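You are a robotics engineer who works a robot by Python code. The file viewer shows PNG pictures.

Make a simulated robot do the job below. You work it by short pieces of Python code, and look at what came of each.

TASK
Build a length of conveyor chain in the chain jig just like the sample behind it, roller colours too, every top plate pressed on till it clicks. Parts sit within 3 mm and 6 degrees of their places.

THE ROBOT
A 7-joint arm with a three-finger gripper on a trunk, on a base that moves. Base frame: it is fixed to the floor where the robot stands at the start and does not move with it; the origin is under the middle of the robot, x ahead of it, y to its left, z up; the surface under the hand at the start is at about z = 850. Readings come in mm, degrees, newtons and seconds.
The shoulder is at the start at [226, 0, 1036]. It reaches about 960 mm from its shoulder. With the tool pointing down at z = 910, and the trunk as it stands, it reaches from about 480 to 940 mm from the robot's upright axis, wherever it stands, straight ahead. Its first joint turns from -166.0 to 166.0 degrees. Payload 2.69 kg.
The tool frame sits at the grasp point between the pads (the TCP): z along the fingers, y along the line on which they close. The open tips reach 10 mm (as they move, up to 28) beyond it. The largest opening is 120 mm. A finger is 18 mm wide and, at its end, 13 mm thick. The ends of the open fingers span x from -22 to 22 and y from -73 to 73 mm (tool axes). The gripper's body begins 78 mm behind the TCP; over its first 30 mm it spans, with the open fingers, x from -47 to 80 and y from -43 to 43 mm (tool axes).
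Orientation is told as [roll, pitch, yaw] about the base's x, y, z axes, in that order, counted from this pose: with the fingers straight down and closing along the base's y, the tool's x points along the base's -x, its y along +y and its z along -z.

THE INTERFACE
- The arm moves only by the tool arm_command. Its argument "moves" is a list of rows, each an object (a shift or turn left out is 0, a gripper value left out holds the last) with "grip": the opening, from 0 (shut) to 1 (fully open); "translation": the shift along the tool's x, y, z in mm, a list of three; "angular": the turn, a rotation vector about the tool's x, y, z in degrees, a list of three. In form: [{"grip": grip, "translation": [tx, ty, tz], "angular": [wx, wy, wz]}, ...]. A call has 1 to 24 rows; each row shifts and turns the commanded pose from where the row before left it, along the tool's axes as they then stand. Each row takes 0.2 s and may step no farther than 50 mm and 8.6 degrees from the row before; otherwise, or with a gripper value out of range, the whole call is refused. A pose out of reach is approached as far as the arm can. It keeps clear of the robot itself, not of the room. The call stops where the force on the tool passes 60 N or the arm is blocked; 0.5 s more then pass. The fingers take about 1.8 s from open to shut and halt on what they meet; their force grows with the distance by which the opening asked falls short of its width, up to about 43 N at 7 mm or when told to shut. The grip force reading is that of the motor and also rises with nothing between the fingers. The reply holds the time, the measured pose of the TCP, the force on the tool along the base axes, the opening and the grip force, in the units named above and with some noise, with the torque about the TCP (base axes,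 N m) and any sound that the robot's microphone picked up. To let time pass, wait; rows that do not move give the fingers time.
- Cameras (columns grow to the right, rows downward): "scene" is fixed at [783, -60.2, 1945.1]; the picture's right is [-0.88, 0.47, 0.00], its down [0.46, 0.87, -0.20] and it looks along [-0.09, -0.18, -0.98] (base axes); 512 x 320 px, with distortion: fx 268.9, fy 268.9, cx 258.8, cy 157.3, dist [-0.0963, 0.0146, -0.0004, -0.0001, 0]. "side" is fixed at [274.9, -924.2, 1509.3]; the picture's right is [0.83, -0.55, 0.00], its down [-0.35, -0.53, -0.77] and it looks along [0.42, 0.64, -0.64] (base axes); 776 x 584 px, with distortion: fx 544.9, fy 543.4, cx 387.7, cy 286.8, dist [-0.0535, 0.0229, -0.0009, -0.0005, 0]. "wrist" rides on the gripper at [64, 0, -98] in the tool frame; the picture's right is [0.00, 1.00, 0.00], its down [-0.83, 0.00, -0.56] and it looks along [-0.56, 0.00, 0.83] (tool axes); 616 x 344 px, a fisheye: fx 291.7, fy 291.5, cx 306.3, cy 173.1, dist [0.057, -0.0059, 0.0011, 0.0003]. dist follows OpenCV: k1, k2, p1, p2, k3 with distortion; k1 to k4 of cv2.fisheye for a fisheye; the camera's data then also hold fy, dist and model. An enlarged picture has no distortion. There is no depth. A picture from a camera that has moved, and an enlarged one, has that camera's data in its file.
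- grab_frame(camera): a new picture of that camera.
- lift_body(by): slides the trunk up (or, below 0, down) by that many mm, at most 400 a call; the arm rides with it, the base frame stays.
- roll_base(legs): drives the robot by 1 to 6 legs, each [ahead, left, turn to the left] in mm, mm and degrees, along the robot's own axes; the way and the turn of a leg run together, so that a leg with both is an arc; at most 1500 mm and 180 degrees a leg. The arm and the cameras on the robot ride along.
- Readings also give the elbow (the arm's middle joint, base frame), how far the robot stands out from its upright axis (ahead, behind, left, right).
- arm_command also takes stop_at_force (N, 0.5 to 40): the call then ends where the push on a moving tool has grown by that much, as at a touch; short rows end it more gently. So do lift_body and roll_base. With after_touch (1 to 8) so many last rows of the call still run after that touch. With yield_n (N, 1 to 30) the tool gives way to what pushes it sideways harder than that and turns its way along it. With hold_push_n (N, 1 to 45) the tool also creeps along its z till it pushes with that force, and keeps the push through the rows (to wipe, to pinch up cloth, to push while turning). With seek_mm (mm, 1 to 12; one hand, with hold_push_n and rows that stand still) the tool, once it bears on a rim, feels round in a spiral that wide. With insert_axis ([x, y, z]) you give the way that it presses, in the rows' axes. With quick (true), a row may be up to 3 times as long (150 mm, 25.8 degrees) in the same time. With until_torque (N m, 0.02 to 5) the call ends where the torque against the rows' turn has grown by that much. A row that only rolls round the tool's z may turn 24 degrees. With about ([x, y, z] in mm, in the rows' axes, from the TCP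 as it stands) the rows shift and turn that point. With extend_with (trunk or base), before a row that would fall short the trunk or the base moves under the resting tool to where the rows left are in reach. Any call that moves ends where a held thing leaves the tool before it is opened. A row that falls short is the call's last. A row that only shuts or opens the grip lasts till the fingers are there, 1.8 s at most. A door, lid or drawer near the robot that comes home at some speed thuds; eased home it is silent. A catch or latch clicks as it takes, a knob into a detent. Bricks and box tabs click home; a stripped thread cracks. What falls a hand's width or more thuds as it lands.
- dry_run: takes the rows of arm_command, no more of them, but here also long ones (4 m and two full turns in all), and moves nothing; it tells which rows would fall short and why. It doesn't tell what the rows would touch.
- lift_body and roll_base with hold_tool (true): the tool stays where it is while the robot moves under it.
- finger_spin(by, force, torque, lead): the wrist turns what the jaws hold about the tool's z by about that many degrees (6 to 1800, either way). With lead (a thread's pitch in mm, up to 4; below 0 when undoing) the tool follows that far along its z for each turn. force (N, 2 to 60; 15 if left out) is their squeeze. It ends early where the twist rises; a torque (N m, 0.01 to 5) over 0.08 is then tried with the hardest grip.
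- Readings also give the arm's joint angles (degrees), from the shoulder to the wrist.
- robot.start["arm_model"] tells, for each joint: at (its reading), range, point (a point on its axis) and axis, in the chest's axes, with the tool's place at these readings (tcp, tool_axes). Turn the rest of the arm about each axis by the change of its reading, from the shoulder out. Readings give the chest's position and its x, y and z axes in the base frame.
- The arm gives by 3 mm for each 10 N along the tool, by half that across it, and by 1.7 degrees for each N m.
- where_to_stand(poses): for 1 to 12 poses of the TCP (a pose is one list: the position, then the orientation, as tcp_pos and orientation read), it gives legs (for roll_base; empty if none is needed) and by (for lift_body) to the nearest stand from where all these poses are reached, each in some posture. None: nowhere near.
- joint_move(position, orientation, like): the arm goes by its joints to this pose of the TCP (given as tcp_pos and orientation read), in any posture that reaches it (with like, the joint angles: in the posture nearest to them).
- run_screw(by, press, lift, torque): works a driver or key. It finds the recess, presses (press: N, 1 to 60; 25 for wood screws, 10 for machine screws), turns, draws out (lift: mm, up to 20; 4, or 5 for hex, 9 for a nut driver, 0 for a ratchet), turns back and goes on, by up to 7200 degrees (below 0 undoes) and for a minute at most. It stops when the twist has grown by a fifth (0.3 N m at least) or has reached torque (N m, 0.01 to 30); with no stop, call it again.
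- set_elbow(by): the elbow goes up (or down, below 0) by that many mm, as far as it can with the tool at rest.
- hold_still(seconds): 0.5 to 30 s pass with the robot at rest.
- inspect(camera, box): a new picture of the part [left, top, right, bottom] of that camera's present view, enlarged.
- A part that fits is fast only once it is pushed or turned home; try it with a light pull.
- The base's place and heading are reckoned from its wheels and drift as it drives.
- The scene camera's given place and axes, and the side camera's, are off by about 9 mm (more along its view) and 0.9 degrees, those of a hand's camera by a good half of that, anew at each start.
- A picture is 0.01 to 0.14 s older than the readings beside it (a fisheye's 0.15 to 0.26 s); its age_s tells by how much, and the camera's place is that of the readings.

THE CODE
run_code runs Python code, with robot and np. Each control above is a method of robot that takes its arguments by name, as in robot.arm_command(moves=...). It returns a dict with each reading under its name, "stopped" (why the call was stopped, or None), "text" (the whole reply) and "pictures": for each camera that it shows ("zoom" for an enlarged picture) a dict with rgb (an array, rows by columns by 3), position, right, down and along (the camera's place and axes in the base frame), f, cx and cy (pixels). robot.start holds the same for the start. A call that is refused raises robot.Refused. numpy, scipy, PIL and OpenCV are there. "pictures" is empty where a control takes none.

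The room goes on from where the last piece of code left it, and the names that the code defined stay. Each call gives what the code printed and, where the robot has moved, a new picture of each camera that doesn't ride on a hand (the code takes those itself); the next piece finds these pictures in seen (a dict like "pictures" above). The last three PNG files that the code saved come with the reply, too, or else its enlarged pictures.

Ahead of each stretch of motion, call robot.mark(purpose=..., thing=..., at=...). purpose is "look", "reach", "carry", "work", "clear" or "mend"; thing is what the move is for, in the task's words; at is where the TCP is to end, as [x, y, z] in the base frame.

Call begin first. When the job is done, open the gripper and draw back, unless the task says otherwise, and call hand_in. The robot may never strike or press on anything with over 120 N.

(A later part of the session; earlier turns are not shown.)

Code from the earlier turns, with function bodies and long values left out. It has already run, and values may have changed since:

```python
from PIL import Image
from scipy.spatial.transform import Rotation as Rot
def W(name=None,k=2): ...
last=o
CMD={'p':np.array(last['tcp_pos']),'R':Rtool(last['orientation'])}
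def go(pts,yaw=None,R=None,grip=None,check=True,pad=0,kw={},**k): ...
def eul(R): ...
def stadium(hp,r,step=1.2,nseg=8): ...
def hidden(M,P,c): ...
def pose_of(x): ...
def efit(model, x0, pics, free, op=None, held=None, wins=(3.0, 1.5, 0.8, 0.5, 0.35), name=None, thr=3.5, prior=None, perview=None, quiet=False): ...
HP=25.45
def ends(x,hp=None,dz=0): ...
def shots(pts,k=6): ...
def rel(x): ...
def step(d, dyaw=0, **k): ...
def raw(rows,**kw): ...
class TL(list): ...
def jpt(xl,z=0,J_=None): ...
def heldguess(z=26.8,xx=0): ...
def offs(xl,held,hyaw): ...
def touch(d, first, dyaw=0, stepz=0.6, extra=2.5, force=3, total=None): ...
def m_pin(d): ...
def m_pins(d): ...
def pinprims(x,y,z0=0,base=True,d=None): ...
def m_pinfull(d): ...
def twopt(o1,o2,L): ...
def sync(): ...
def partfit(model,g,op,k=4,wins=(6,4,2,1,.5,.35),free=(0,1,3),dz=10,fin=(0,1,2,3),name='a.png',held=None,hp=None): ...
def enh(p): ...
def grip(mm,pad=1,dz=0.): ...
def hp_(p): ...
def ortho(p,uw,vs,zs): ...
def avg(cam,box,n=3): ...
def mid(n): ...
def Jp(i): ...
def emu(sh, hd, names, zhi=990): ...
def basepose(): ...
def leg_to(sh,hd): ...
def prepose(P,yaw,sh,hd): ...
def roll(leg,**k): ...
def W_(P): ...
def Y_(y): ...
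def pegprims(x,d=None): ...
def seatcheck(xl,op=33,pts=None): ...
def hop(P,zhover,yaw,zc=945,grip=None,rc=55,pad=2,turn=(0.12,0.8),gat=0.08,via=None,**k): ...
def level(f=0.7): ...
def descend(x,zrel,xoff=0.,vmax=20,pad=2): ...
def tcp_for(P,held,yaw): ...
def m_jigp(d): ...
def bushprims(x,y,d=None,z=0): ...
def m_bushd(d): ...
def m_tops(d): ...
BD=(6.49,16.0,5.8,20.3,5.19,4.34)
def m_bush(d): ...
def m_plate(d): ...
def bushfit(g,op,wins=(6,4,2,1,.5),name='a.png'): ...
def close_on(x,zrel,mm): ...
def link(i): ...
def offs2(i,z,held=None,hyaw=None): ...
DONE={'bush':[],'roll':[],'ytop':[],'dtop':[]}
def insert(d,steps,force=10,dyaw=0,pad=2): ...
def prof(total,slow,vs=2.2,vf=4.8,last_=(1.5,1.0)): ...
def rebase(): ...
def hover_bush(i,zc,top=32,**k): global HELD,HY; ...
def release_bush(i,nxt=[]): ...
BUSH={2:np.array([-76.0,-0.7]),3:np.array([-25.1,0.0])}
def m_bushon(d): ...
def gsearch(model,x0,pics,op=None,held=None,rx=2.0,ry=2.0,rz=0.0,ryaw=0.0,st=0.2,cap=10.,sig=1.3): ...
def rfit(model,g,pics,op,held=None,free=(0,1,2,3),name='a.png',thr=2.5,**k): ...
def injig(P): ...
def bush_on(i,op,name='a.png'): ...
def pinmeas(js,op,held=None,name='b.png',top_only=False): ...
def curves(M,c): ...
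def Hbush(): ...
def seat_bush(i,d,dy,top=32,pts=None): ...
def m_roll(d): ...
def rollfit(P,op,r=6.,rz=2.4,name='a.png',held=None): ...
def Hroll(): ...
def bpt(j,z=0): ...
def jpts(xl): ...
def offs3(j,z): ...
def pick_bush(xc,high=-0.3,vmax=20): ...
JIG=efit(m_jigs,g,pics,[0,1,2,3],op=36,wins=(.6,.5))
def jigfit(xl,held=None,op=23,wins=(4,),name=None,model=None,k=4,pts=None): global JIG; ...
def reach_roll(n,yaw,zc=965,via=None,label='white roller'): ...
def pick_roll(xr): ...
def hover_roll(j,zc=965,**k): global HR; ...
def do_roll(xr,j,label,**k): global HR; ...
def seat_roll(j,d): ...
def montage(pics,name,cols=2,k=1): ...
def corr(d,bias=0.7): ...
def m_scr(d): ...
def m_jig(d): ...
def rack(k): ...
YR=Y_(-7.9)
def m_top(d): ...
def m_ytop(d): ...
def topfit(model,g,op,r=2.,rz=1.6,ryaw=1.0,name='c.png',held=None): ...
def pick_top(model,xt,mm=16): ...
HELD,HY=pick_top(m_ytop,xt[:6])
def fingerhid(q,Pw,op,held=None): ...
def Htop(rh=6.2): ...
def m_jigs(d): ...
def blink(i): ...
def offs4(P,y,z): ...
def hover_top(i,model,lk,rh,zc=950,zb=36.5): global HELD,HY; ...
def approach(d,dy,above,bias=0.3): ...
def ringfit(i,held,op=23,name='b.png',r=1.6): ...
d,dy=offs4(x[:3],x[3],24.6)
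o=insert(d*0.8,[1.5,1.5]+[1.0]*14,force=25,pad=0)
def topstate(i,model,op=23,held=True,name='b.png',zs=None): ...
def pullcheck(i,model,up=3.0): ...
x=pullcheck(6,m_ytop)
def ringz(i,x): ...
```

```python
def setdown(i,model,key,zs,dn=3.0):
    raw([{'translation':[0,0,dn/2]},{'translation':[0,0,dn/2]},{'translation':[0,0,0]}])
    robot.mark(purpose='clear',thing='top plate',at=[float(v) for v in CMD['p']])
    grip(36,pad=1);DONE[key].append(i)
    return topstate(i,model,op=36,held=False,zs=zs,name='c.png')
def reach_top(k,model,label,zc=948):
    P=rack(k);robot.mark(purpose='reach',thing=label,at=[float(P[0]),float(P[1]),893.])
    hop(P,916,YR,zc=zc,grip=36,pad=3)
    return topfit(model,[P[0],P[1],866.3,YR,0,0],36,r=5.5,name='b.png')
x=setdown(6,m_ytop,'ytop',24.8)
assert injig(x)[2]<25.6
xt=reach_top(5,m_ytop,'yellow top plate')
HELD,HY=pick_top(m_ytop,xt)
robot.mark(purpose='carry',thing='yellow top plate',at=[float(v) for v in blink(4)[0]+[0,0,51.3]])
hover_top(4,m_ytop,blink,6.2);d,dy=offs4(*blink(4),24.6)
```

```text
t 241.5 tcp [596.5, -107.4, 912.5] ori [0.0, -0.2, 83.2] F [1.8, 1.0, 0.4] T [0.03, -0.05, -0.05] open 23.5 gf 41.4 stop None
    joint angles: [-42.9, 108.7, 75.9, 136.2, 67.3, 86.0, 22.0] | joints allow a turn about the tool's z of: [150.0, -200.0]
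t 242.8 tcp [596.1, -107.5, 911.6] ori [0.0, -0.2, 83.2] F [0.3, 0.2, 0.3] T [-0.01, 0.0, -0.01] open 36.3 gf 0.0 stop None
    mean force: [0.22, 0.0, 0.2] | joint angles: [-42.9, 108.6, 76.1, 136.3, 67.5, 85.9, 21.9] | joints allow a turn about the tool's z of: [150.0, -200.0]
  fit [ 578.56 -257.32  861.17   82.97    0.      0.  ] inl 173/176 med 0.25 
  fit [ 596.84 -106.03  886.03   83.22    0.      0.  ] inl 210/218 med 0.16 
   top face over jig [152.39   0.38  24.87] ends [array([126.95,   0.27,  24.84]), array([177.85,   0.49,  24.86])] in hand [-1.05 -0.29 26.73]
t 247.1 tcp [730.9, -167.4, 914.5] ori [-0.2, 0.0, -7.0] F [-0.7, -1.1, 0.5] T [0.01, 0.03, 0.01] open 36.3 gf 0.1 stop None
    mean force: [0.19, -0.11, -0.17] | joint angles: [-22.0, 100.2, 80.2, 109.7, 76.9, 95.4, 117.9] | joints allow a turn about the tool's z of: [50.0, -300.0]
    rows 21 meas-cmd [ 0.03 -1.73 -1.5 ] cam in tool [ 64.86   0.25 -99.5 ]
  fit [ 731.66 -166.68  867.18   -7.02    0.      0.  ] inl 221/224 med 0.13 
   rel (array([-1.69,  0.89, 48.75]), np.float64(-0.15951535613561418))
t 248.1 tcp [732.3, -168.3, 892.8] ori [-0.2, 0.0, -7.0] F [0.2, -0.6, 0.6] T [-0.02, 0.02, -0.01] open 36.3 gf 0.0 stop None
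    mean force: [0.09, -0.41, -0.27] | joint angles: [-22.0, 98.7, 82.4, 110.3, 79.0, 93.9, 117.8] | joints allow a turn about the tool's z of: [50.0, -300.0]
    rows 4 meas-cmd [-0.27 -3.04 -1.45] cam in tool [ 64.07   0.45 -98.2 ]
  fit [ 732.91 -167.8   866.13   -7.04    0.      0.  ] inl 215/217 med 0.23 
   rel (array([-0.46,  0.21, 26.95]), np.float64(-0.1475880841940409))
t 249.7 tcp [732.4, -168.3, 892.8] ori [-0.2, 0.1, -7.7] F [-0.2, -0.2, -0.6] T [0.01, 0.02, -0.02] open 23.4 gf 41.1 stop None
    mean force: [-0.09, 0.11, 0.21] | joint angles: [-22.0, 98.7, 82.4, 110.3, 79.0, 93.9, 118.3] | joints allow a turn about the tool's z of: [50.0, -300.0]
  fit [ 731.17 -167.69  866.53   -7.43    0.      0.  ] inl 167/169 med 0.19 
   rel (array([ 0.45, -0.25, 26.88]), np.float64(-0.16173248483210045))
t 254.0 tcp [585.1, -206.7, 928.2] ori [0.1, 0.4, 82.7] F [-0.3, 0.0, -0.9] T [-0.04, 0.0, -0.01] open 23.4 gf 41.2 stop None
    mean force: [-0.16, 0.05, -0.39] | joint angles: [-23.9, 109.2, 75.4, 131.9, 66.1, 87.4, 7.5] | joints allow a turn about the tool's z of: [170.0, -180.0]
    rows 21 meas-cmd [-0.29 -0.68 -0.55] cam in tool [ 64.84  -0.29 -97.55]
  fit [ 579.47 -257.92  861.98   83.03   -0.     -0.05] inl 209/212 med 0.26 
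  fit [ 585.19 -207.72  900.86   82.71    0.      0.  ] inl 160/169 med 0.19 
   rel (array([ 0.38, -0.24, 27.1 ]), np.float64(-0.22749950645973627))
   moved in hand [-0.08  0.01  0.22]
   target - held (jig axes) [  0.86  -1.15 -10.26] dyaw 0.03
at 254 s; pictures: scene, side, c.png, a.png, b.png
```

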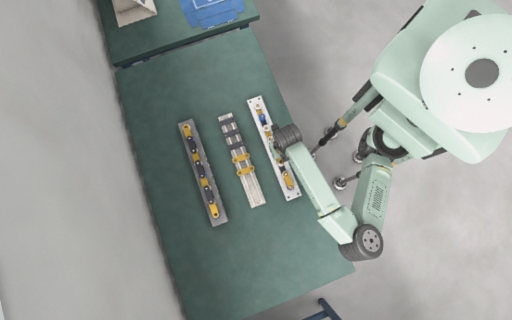

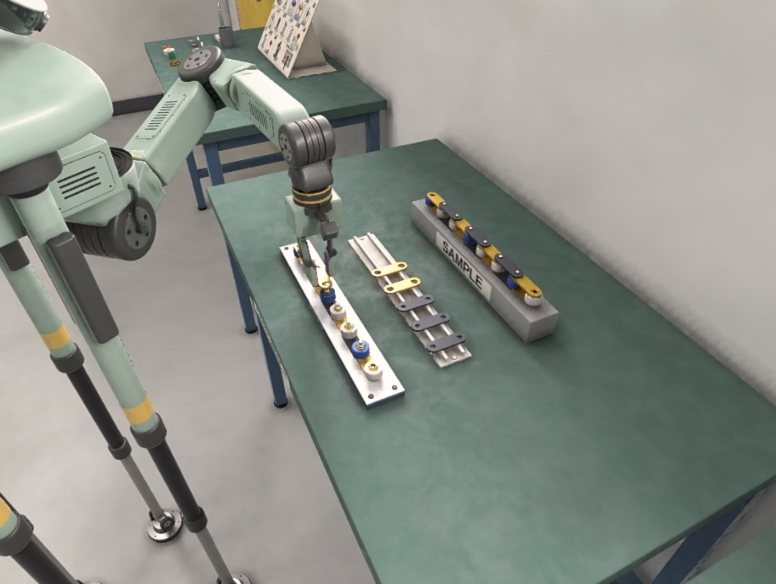

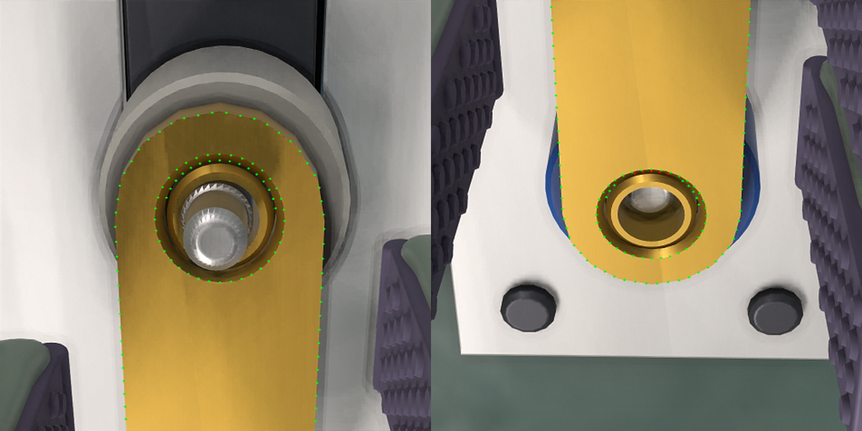

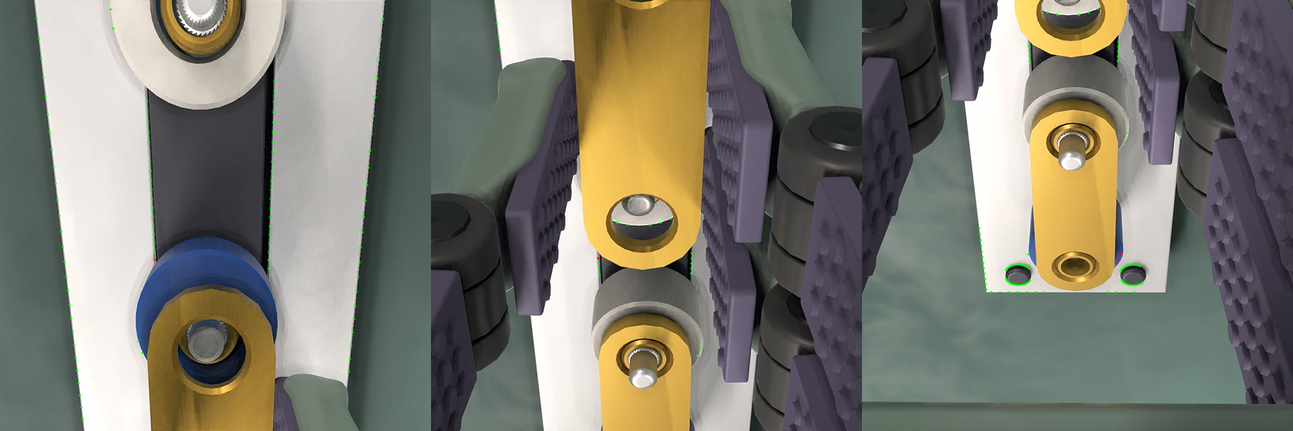

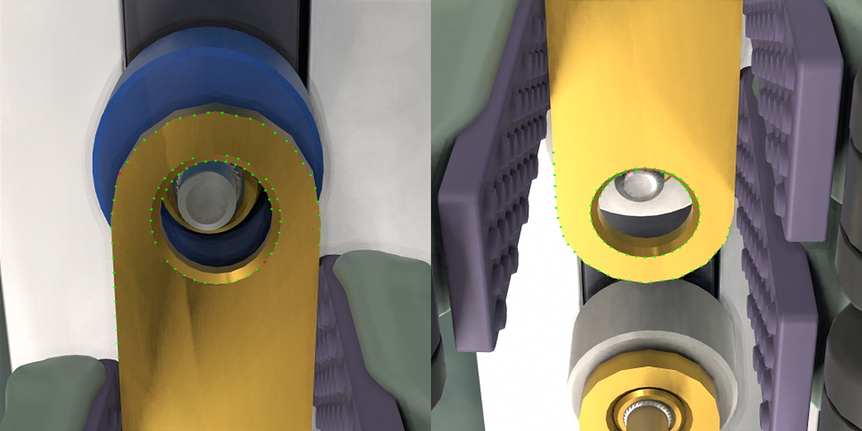

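```python
def press_ytop(i,d,dy):
    approach(d,dy,1.0)
    jigfit((2*i-6)*HP,held=Htop(),op=23,wins=(2,));d0,dy=offs4(*blink(i),24.6)
    x=ringfit(i,Htop());d,dy=offs4(x[:3],x[3],24.6)
    assert efit.q>0.7 and np.hypot(*d[:2])<1.8 and d[2]>-4.5
    e=sorted([injig(q) for q in ends(x)],key=lambda q:q[0]);BUSH[i],BUSH[i+1]=e[0][:2],e[1][:2]
    robot.mark(purpose='work',thing='yellow top plate',at=[float(v) for v in CMD['p']+[0,0,d[2]-4.3]])
    a_=max(-d[2],1.0);o=insert(d*0.8,[a_/2,a_/2]+[1.25]*14,force=25,pad=0,dyaw=0.7*dy)
    x=topstate(i,m_ytop);assert 'snap' in o['text'] or 'click' in o['text']
    x=pullcheck(i,m_ytop);ringz(i,x);return x
x=press_ytop(4,d,dy)
```

```text
t 255.3 tcp [587.1, -204.9, 918.0] ori [0.1, 0.4, 82.7] F [-0.3, -0.3, -0.3] T [0.0, 0.01, -0.02] open 23.4 gf 41.4 stop None
    mean force: [0.05, -0.21, -0.49] | joint angles: [-23.8, 108.6, 76.9, 132.1, 67.5, 86.6, 7.5] | joints allow a turn about the tool's z of: [170.0, -180.0]
    rows 6 meas-cmd [ 1.    0.81 -1.49] cam in tool [ 67.42   0.09 -97.93]
  fit [ 578.64 -258.48  861.72   82.89   -0.     -0.01] inl 196/201 med 0.29 
   target - held (jig axes) [ 0.7   1.03 -0.78] dyaw 0.04
  fit [ 585.45 -208.73  861.72   82.93    0.      0.  ] inl 43/44 med 0.17 
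   bushes [array([24.76, -0.62,  0.  ]), array([75.66, -0.58, -0.  ])] were [25.9  -0.65] [76.7  -0.85]
   target - held (jig axes) [-0.39  1.18 -0.78] dyaw 0.30
t 258.9 tcp [586.2, -209.1, 912.6] ori [0.1, 0.3, 82.7] F [-0.2, 1.1, 1.2] T [0.05, -0.02, 0.02] open 23.4 gf 41.5 stop stopped in row 16: the force on the tool changed by as much as was asked; the commanded pose now lies on the row's line, as far along as the tool got
    joint angles: [-23.5, 108.5, 77.6, 132.5, 68.0, 86.1, 7.0] | joints allow a turn about the tool's z of: [170.0, -180.0] | heard: snap | stopped in row 16: the force on the tool changed by as much as was asked; the commanded pose now lies on the row's line, as far along as the tool got
  fit [ 578.77 -257.49  861.58   82.92   -0.01   -0.01] inl 219/224 med 0.27 
  fit [ 585.57 -207.51  885.99   82.55    0.      0.  ] inl 158/169 med 0.18 
   top face over jig [50.44 -0.59 24.41] ends [array([24.92, -0.42, 24.72]), array([75.82, -0.75, 24.51])] in hand [ 0.39 -0.24 27.07]
t 260.1 tcp [585.5, -206.8, 917.3] ori [0.1, 0.4, 82.7] F [0.0, -0.1, -1.5] T [-0.03, 0.01, -0.01] open 23.4 gf 41.7 stop None
    mean force: [0.07, 0.01, -1.21] | joint angles: [-23.7, 108.7, 77.0, 132.5, 67.6, 86.3, 7.1] | joints allow a turn about the tool's z of: [170.0, -180.0]
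  fit [ 577.98 -258.53  862.59   82.96   -0.     -0.01] inl 213/219 med 0.31 
  fit [ 583.77 -208.34  890.39   82.57    0.      0.  ] inl 161/169 med 0.20 
   top face over jig [50.53  0.41 27.79] ends [array([24.97,  0.6 , 28.24]), array([75.87,  0.24, 27.94])] in hand [ 0.36 -0.24 27.17]
  fit [ 583.76 -208.34  890.3    82.57    0.      0.  ] inl 95/97 med 0.16 
   bush tops below the plate face by 0.09
at 260 s; pictures: scene, side, a.png, b.png, c.png
```

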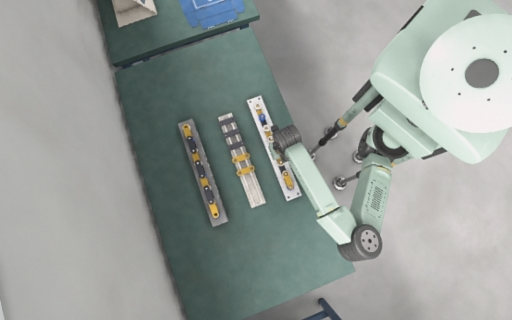

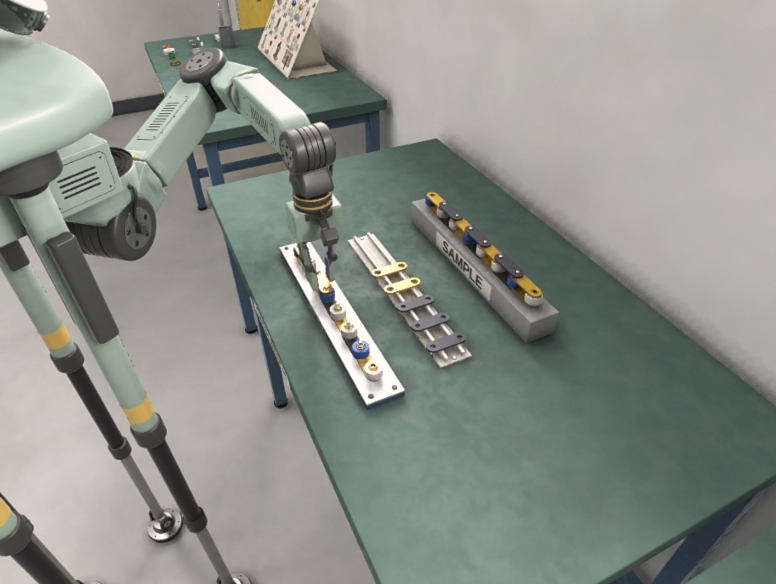

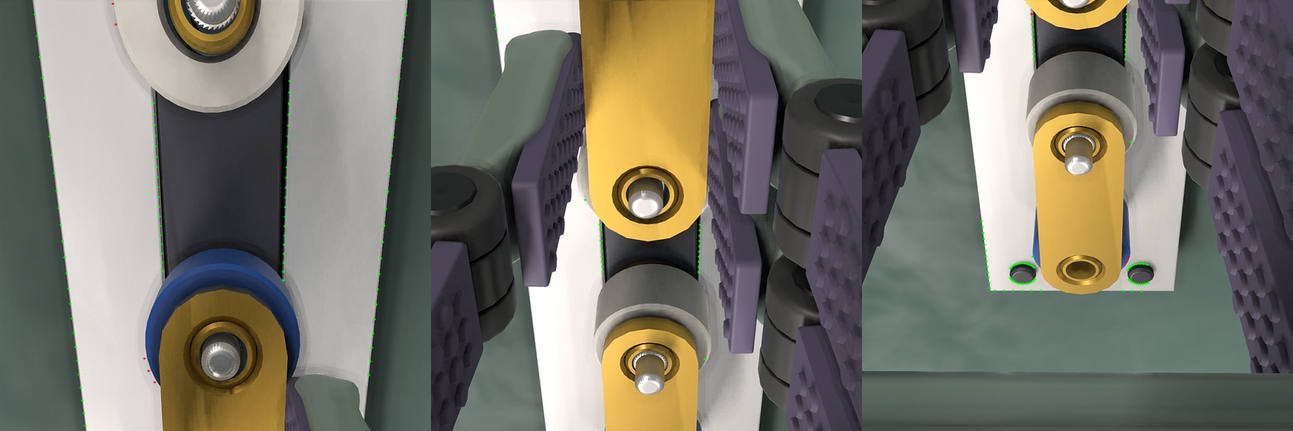

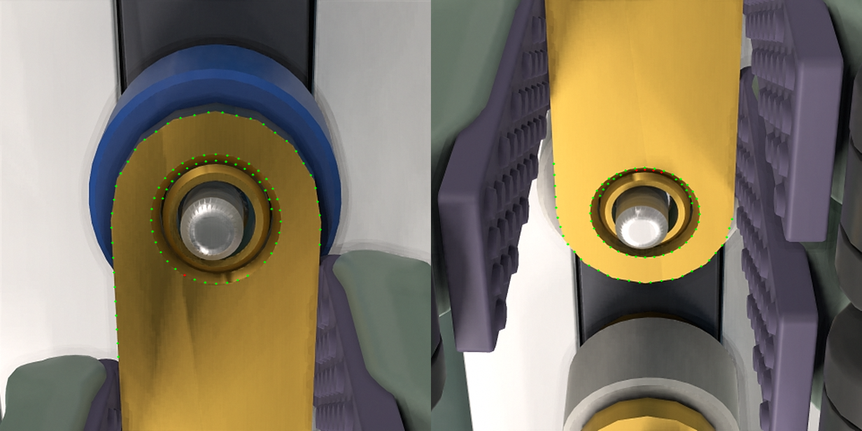

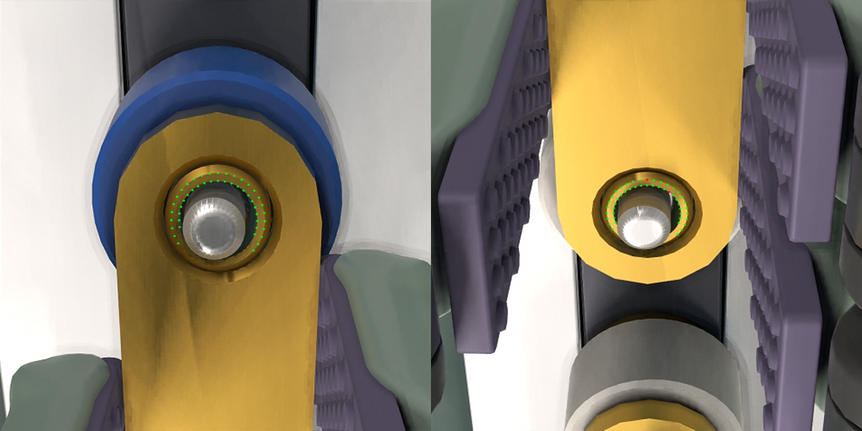

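```python
YT={6:(np.array([126.95,0.27]),np.array([177.85,0.49]))}
def keep(i,x):
    e=sorted([injig(q) for q in ends(x)],key=lambda q:q[0]);YT[i]=(e[0][:2],e[1][:2]);assert injig(x)[2]<25.7
x=setdown(4,m_ytop,'ytop',24.8,dn=3.3);keep(4,x)
xt=reach_top(4,m_ytop,'yellow top plate')
HELD,HY=pick_top(m_ytop,xt)
robot.mark(purpose='carry',thing='yellow top plate',at=[float(v) for v in blink(2)[0]+[0,0,51.3]])
hover_top(2,m_ytop,blink,6.2);d,dy=offs4(*blink(2),24.6)
```

```text
t 261.0 tcp [584.4, -206.2, 914.7] ori [0.1, 0.4, 82.7] F [-0.3, -0.3, -1.3] T [-0.01, 0.01, 0.02] open 23.4 gf 41.0 stop None
    joint angles: [-23.7, 108.5, 77.5, 132.7, 67.9, 86.1, 7.0] | joints allow a turn about the tool's z of: [170.0, -180.0]
t 262.0 tcp [584.4, -206.2, 914.5] ori [0.2, 0.3, 83.1] F [0.6, 0.5, -0.4] T [-0.01, 0.03, -0.01] open 36.3 gf 0.0 stop None
    mean force: [-0.04, -0.11, -0.17] | joint angles: [-23.7, 108.6, 77.5, 132.7, 67.9, 86.0, 6.5] | joints allow a turn about the tool's z of: [170.0, -180.0]
  fit [ 577.43 -258.9   862.29   82.95    0.01   -0.  ] inl 289/295 med 0.28 
  fit [ 583.24 -209.56  886.97   82.75    0.      0.  ] inl 212/219 med 0.15 
   top face over jig [49.68  0.29 24.67] ends [array([24.25,  0.38, 24.59]), array([75.15,  0.21, 24.65])] in hand [ 0.7  -0.26 27.16]
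t 266.3 tcp [722.5, -221.4, 916.9] ori [0.2, -0.4, -7.0] F [-0.2, -0.3, 0.3] T [0.0, -0.01, 0.01] open 36.3 gf 0.0 stop None
    mean force: [-0.35, 0.33, 0.08] | joint angles: [-14.0, 99.0, 79.3, 108.2, 78.4, 97.3, 111.3] | joints allow a turn about the tool's z of: [60.0, -290.0]
    rows 21 meas-cmd [-0.46  0.59  0.9 ] cam in tool [ 65.88   0.13 -98.76]
  fit [ 724.31 -220.51  866.54   -7.05    0.      0.  ] inl 225/227 med 0.11 
   rel (array([-3.02,  0.27, 51.23]), np.float64(-0.2945478123503307))
t 267.4 tcp [724.8, -221.5, 892.6] ori [0.3, -0.4, -7.0] F [0.3, 0.9, 0.4] T [0.0, 0.05, -0.04] open 36.3 gf 1.0 stop None
    mean force: [-0.25, 0.06, -0.13] | joint angles: [-14.1, 97.3, 81.7, 108.6, 80.8, 95.6, 111.5] | joints allow a turn about the tool's z of: [60.0, -290.0]
    rows 5 meas-cmd [-1.65  0.37  0.8 ] cam in tool [ 63.77   0.26 -98.15]
  fit [ 725.3  -221.26  865.57   -7.12    0.      0.  ] inl 219/219 med 0.13 
   rel (array([-0.26, -0.45, 27.06]), np.float64(-0.2842721922068563))
t 269.0 tcp [724.8, -221.5, 892.7] ori [0.3, -0.4, -7.0] F [0.4, 0.8, -0.1] T [0.01, 0.05, -0.01] open 23.1 gf 41.8 stop None
    mean force: [0.05, -0.04, 0.36] | joint angles: [-14.0, 97.3, 81.7, 108.6, 80.7, 95.6, 111.5] | joints allow a turn about the tool's z of: [60.0, -290.0]
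  fit [ 724.88 -220.91  865.81   -7.16    0.      0.  ] inl 169/171 med 0.14 
   rel (array([ 0.23, -0.26, 26.79]), np.float64(-0.3180551199434234))
t 273.3 tcp [569.3, -307.2, 931.5] ori [0.1, -0.3, 83.4] F [0.1, 0.1, -0.6] T [-0.01, -0.03, -0.03] open 23.1 gf 41.4 stop None
    mean force: [0.0, 0.23, -0.75] | joint angles: [-3.9, 108.2, 78.1, 123.9, 68.3, 89.5, -5.2] | joints allow a turn about the tool's z of: [180.0, -170.0]
    rows 21 meas-cmd [-2.69  2.08  1.72] cam in tool [ 63.95   0.46 -97.84]
  fit [ 578.48 -257.7   861.87   83.      0.01   -0.02] inl 173/182 med 0.28 
  fit [ 568.73 -307.32  904.39   83.36    0.      0.  ] inl 167/170 med 0.19 
   rel (array([ 0.2 , -0.26, 26.85]), np.float64(-0.33952765370617044))
   moved in hand [-0.03  0.    0.07]
   target - held (jig axes) [ -0.46  -4.68 -13.8 ] dyaw -0.27
at 273 s; pictures: scene, side, c.png, a.png, b.png
```

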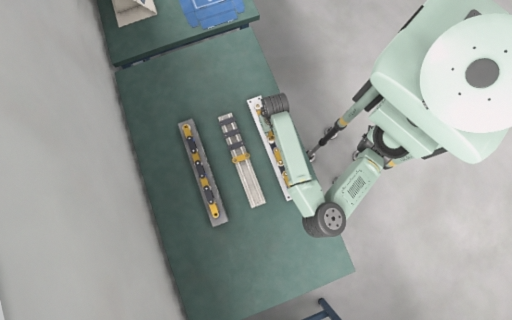

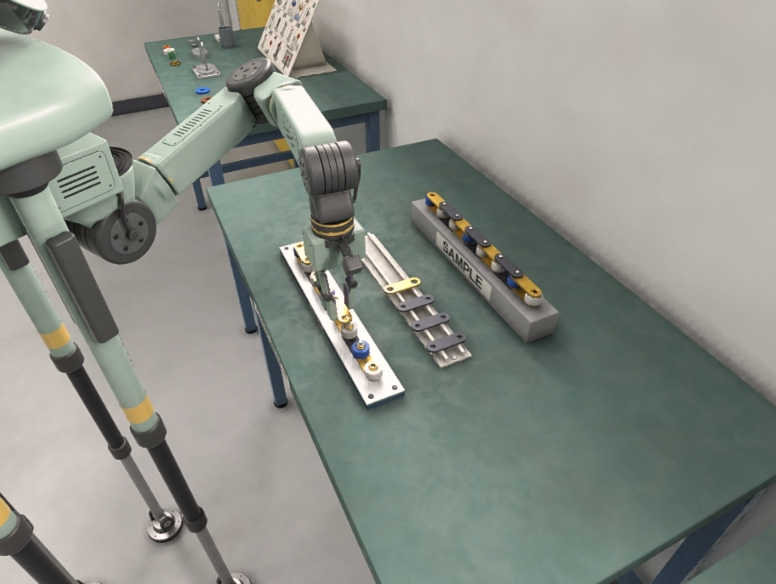

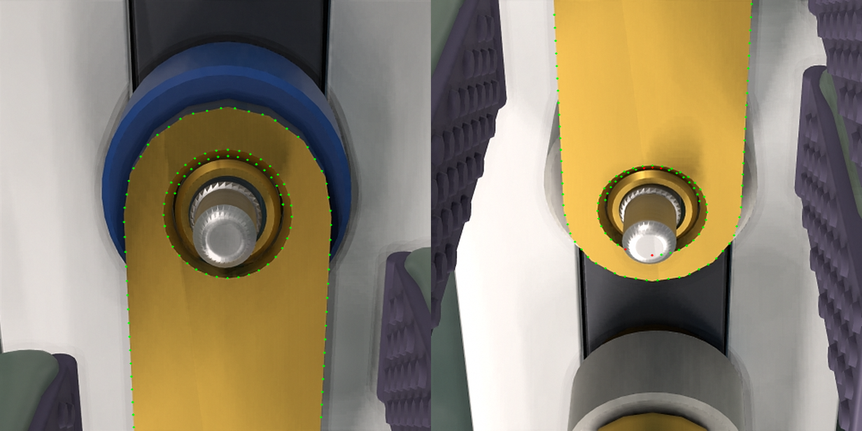

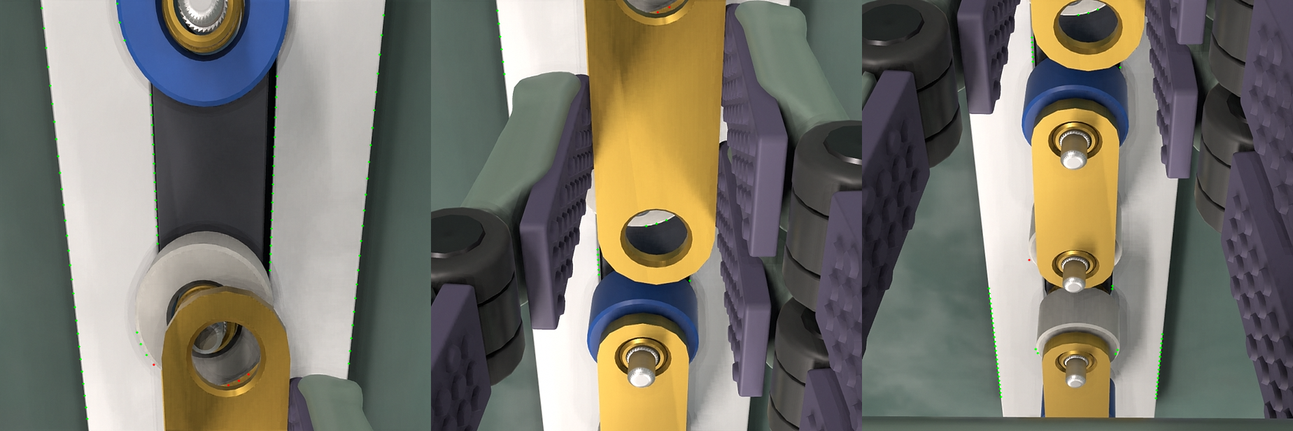

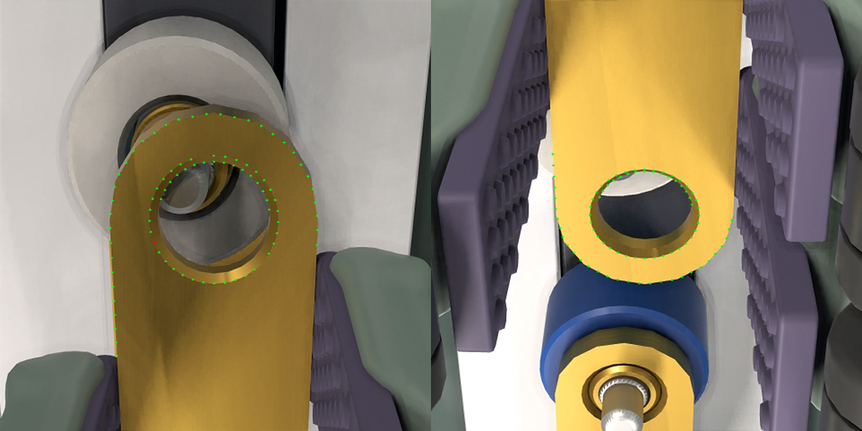

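```python
x=press_ytop(2,d,dy)
```

```text
t 275.0 tcp [573.0, -306.4, 917.8] ori [-0.4, -0.2, 83.4] F [-0.6, -0.1, -0.5] T [-0.02, -0.02, 0.01] open 23.1 gf 41.4 stop None
    mean force: [0.27, -0.3, -0.39] | joint angles: [-4.1, 107.5, 79.7, 124.6, 70.3, 88.4, -5.2] | joints allow a turn about the tool's z of: [180.0, -170.0]
    rows 8 meas-cmd [-1.63  2.93  0.83] cam in tool [ 64.23  -0.31 -98.83]
  fit [ 579.17 -259.42  861.85   82.96    0.      0.01] inl 157/162 med 0.24 
   target - held (jig axes) [-3.09 -1.01 -1.14] dyaw -0.34
  fit [ 573.55 -308.77  861.85   82.3     0.      0.  ] inl 20/24 med 0.44 
   bushes [array([-75.11,  -0.19,  -0.  ]), array([-24.21,  -0.77,   0.  ])] were [-76.3  -1.1] [-25.5  -1. ]
   target - held (jig axes) [-1.85 -0.44 -1.14] dyaw -1.11
Traceback (most recent call last):
  File "code101", line 2, in <module>
    x=press_ytop(2,d,dy)
  File "code99", line 6, in press_ytop
    assert efit.q>0.7 and np.hypot(*d[:2])<1.8 and d[2]>-4.5
           ^^^^^^^^^^^^^^^^^^^^^^^^^^^^^^^^^^^^^^^^^^^^^^^^^
AssertionError
at 275 s; pictures: scene, side, a.png, b.png
```

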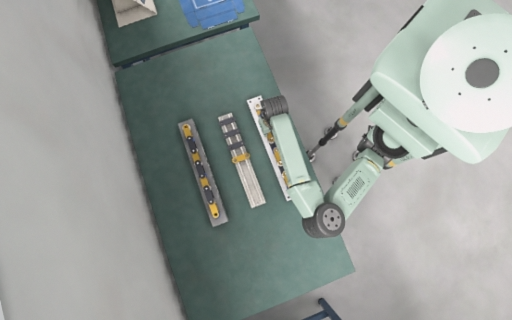

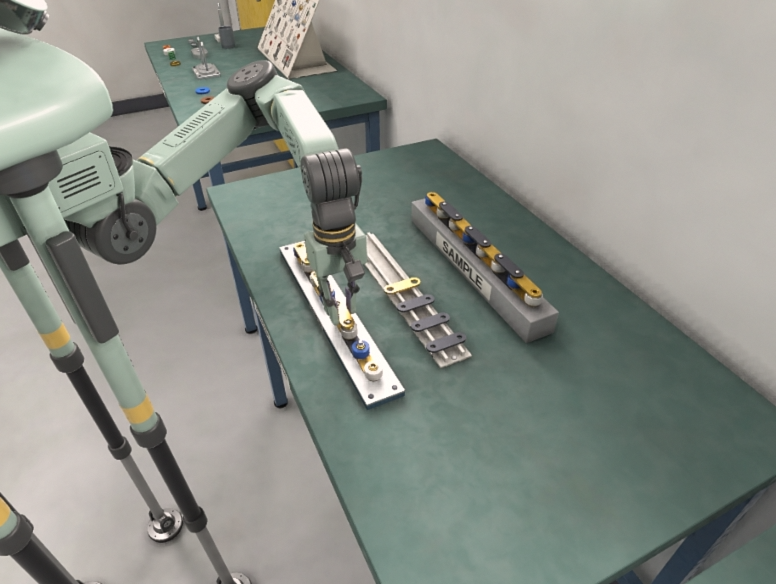

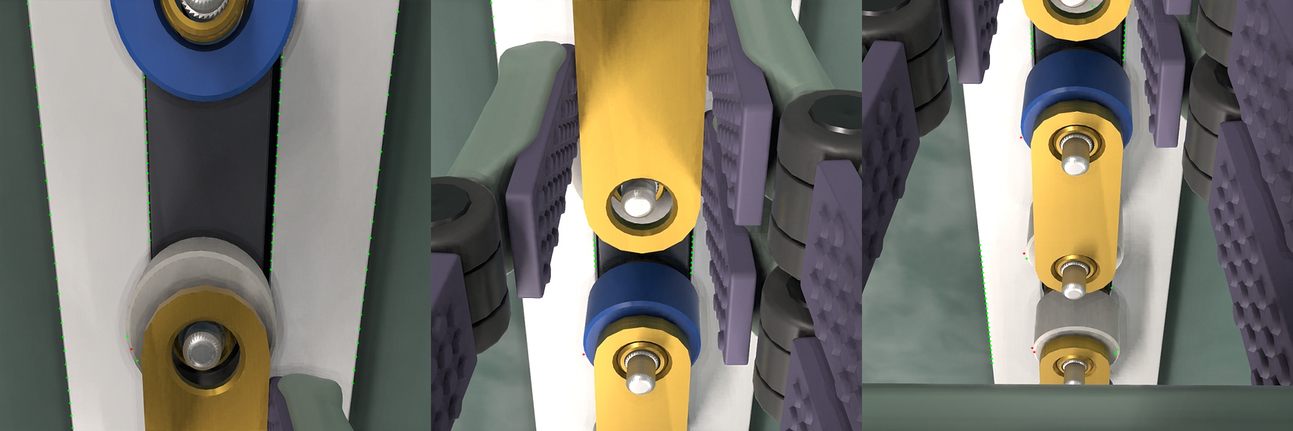

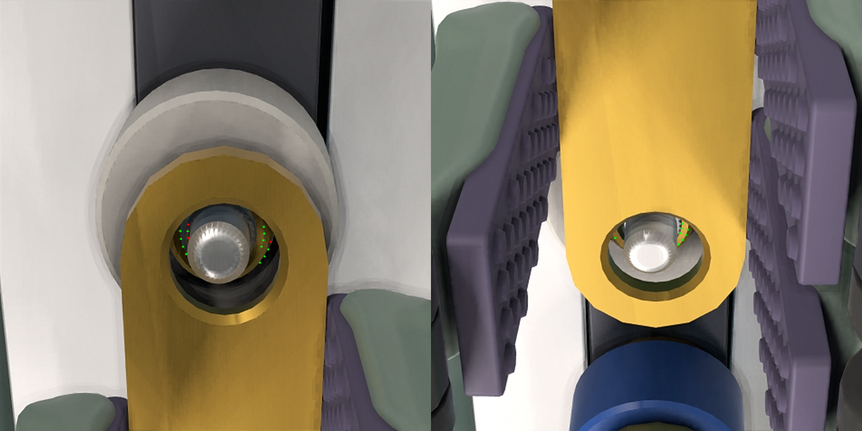

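```python
g=heldguess(z=HELD[2],xx=HELD[0]);g[3]+=HY
pics=shots(ends(g),k=6)
for i,p in enumerate(pics): Image.fromarray(p['rgb']).save(f'{"ab"[i]}.png')
W('c.png')
print(g, last['tcp_pos'],last['orientation'],last.get('force'))
```

```text
[np.float64(573.0474950577609), np.float64(-306.8553080489281), np.float64(891.7915451839306), np.float64(83.41172180445518), 0, 0] [573.0, -306.4, 917.8] [-0.4, -0.2, 83.4] None
at 275 s; pictures: a.png, b.png, c.png
```

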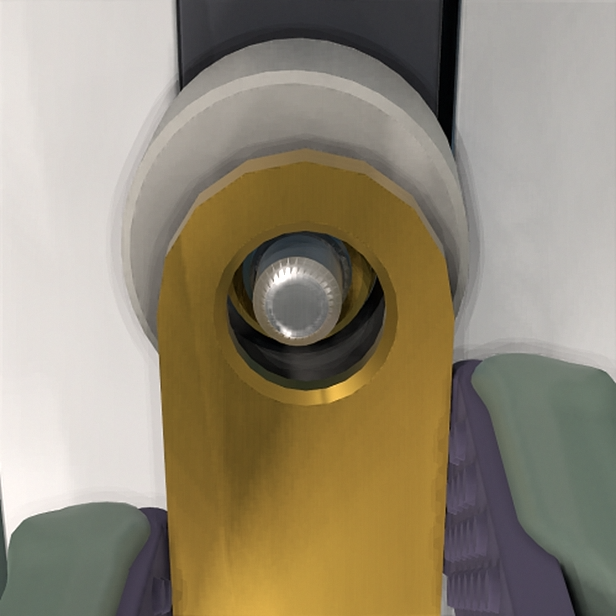

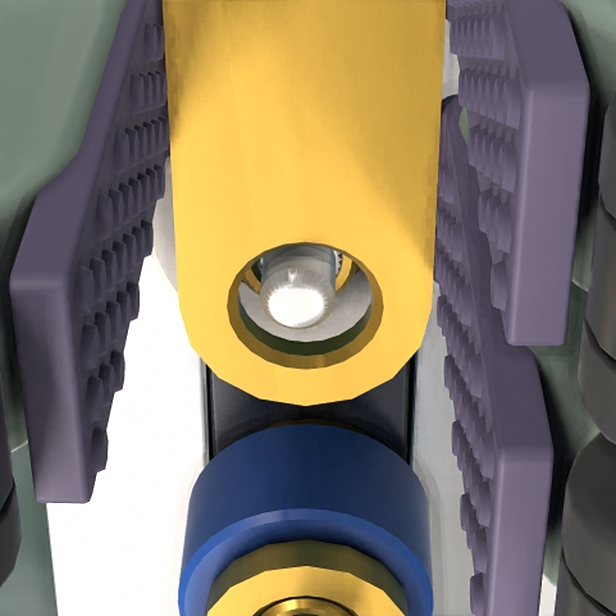

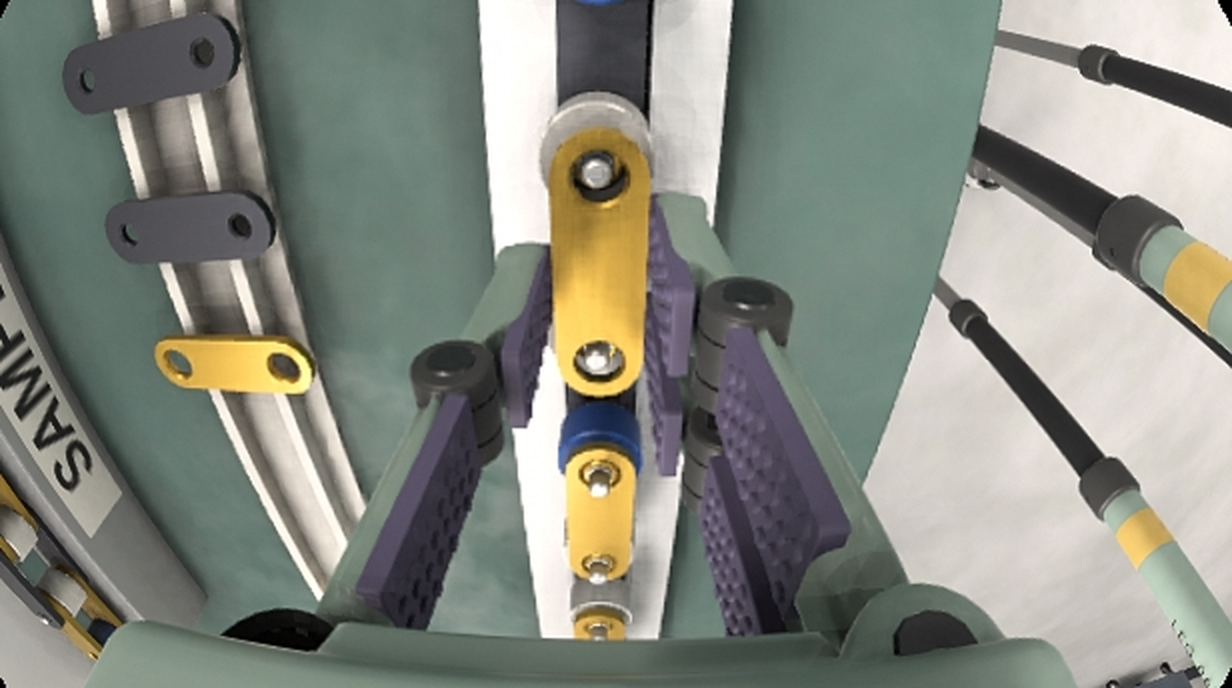

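```python
x=ringfit(2,Htop(),r=2.2);d,dy=offs4(x[:3],x[3],24.6)
dj=np.array([-1.75,-0.45,0]);dd=pose_of(JIG)[1]@dj
robot.mark(purpose='carry',thing='yellow top plate',at=[float(v) for v in CMD['p']+dd])
o=step(dd*[1,1,0],dyaw=-0.3,pad=3)
x=ringfit(2,Htop(),r=2.0);d,dy=offs4(x[:3],x[3],24.6)
g=heldguess(z=HELD[2],xx=HELD[0]);g[3]+=HY
pics=shots(ends(g),k=6)
montage([p['rgb'] for p in pics],'a.png',cols=2)
```

```text
fit [ 573.55 -308.77  861.85   82.3     0.      0.  ] inl 20/24 med 0.39 
   bushes [array([-75.11,  -0.18,  -0.  ]), array([-24.22,  -0.77,   0.  ])] were [-76.3  -1.1] [-25.5  -1. ]
   target - held (jig axes) [-1.85 -0.44 -1.14] dyaw -1.12
t 275.9 tcp [572.9, -308.6, 918.6] ori [-0.4, -0.1, 82.9] F [0.6, -0.2, -1.1] T [0.0, -0.03, 0.0] open 23.1 gf 41.6 stop None
    mean force: [-0.16, 0.51, -0.44] | joint angles: [-3.7, 107.5, 79.9, 124.3, 70.4, 88.4, -4.9] | joints allow a turn about the tool's z of: [180.0, -170.0]
    rows 4 meas-cmd [-1.96  2.52  1.63] cam in tool [ 64.67   1.31 -98.42]
  fit [ 572.42 -308.79  861.85   83.21    0.      0.  ] inl 59/67 med 0.47 
   bushes [array([-75.27,   0.52,  -0.  ]), array([-24.37,   0.75,   0.  ])] were [-76.3  -1.1] [-25.5  -1. ]
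   target - held (jig axes) [ 0.65 -0.65 -1.55] dyaw 0.33
at 276 s; pictures: scene, side, b.png, a.png
```

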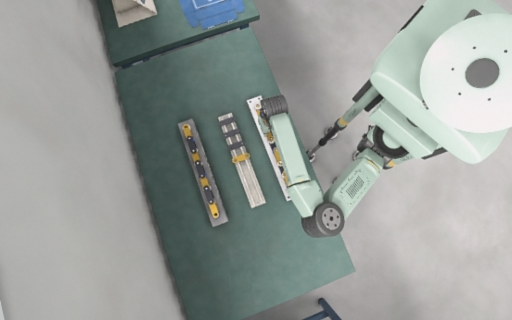

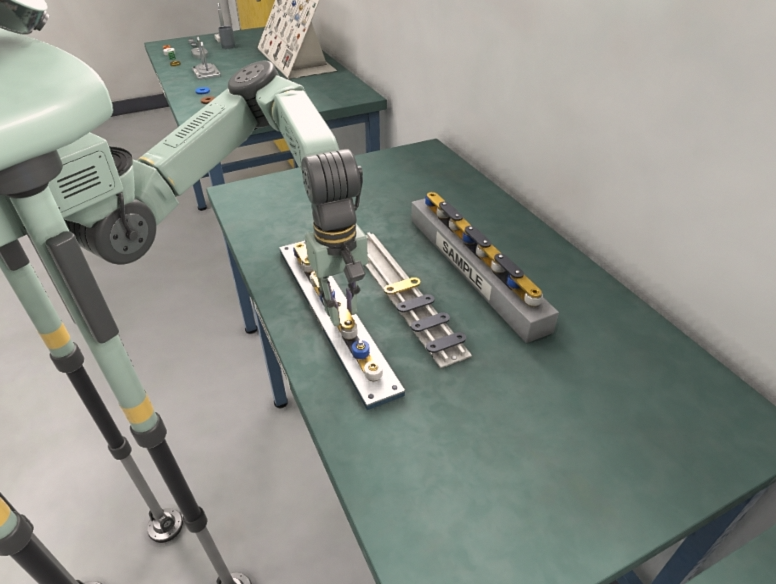

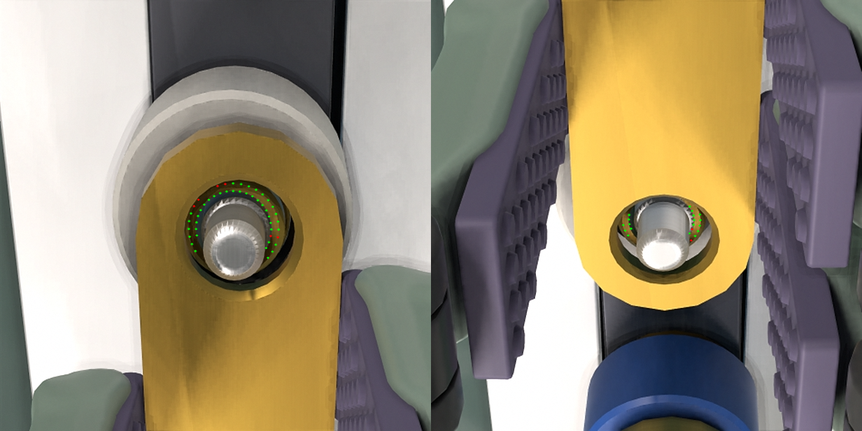

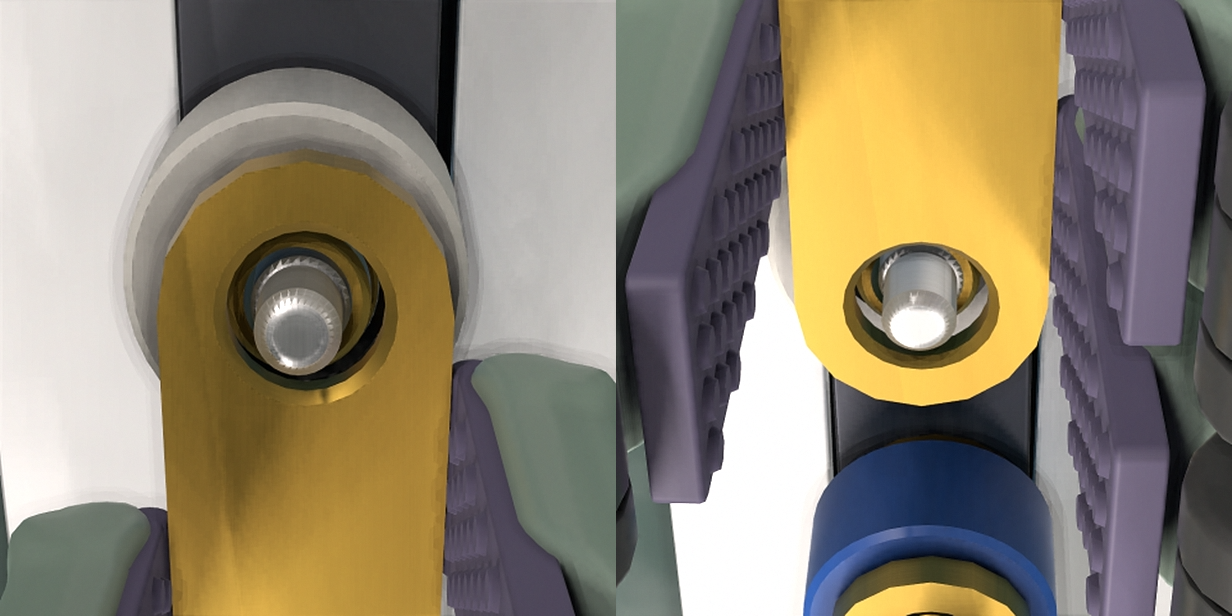

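```python
e=sorted([injig(q) for q in ends(x)],key=lambda q:q[0]);BUSH[2],BUSH[3]=e[0][:2],e[1][:2]
robot.mark(purpose='work',thing='yellow top plate',at=[float(v) for v in CMD['p']+[0,0,d[2]-4.3]])
a_=max(-d[2],1.0);o=insert(d*0.8,[a_/2,a_/2]+[1.25]*14,force=25,pad=0,dyaw=0.5*dy)
print(o['text'][-600:])
x=topstate(2,m_ytop)
```

```text
t 279.5 tcp [573.5, -308.0, 913.0] ori [-0.3, -0.2, 83.0] F [-1.7, 1.5, 1.0] T [0.03, 0.06, 0.05] open 23.1 gf 41.4 stop stopped in row 15: the force on the tool changed by as much as was asked; the commanded pose now lies on the row's line, as far along as the tool got
    joint angles: [-3.6, 107.2, 80.6, 124.3, 70.8, 88.0, -4.8] | joints allow a turn about the tool's z of: [180.0, -170.0] | heard: snap | stopped in row 15: the force on the tool changed by as much as was asked; the commanded pose now lies on the row's line, as far along as the tool got
]
opening: 23.1
grasp_force: 41.4
joint angles: [-3.6, 107.2, 80.6, 124.3, 70.8, 88.0, -4.8]
elbow: [614.6, 50.7, 1150.7]
joints allow a turn about the tool's z of: [180.0, -170.0]
trunk travel left (down, up): [-615.0, -2.0]
robot x, y, heading: [73.6, -130.3, 19.6]
stands out: [645.0, 306.0, 306.0, 420.0]
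chest position: [192.7, -88.7, 1037.7]
chest axes: [[0.9398, 0.3417, 0.0002], [-0.3417, 0.9398, -0.0002], [-0.0002, 0.0001, 1.0]]
heard: snap
stopped in row 15: the force on the tool changed by as much as was asked; the commanded pose now lies on the row's line, as far along as the tool got
  fit [ 579.7  -260.1   860.61   82.86    0.      0.01] inl 165/170 med 0.22 
  fit [ 574.66 -308.78  885.45   82.87    0.      0.  ] inl 155/169 med 0.20 
   top face over jig [-48.93  -1.05  24.83] ends [array([-74.34,  -1.06,  24.68]), array([-23.44,  -1.05,  24.79])] in hand [ 0.28 -0.26 26.5 ]
at 279 s; pictures: scene, side, a.png, b.png
```

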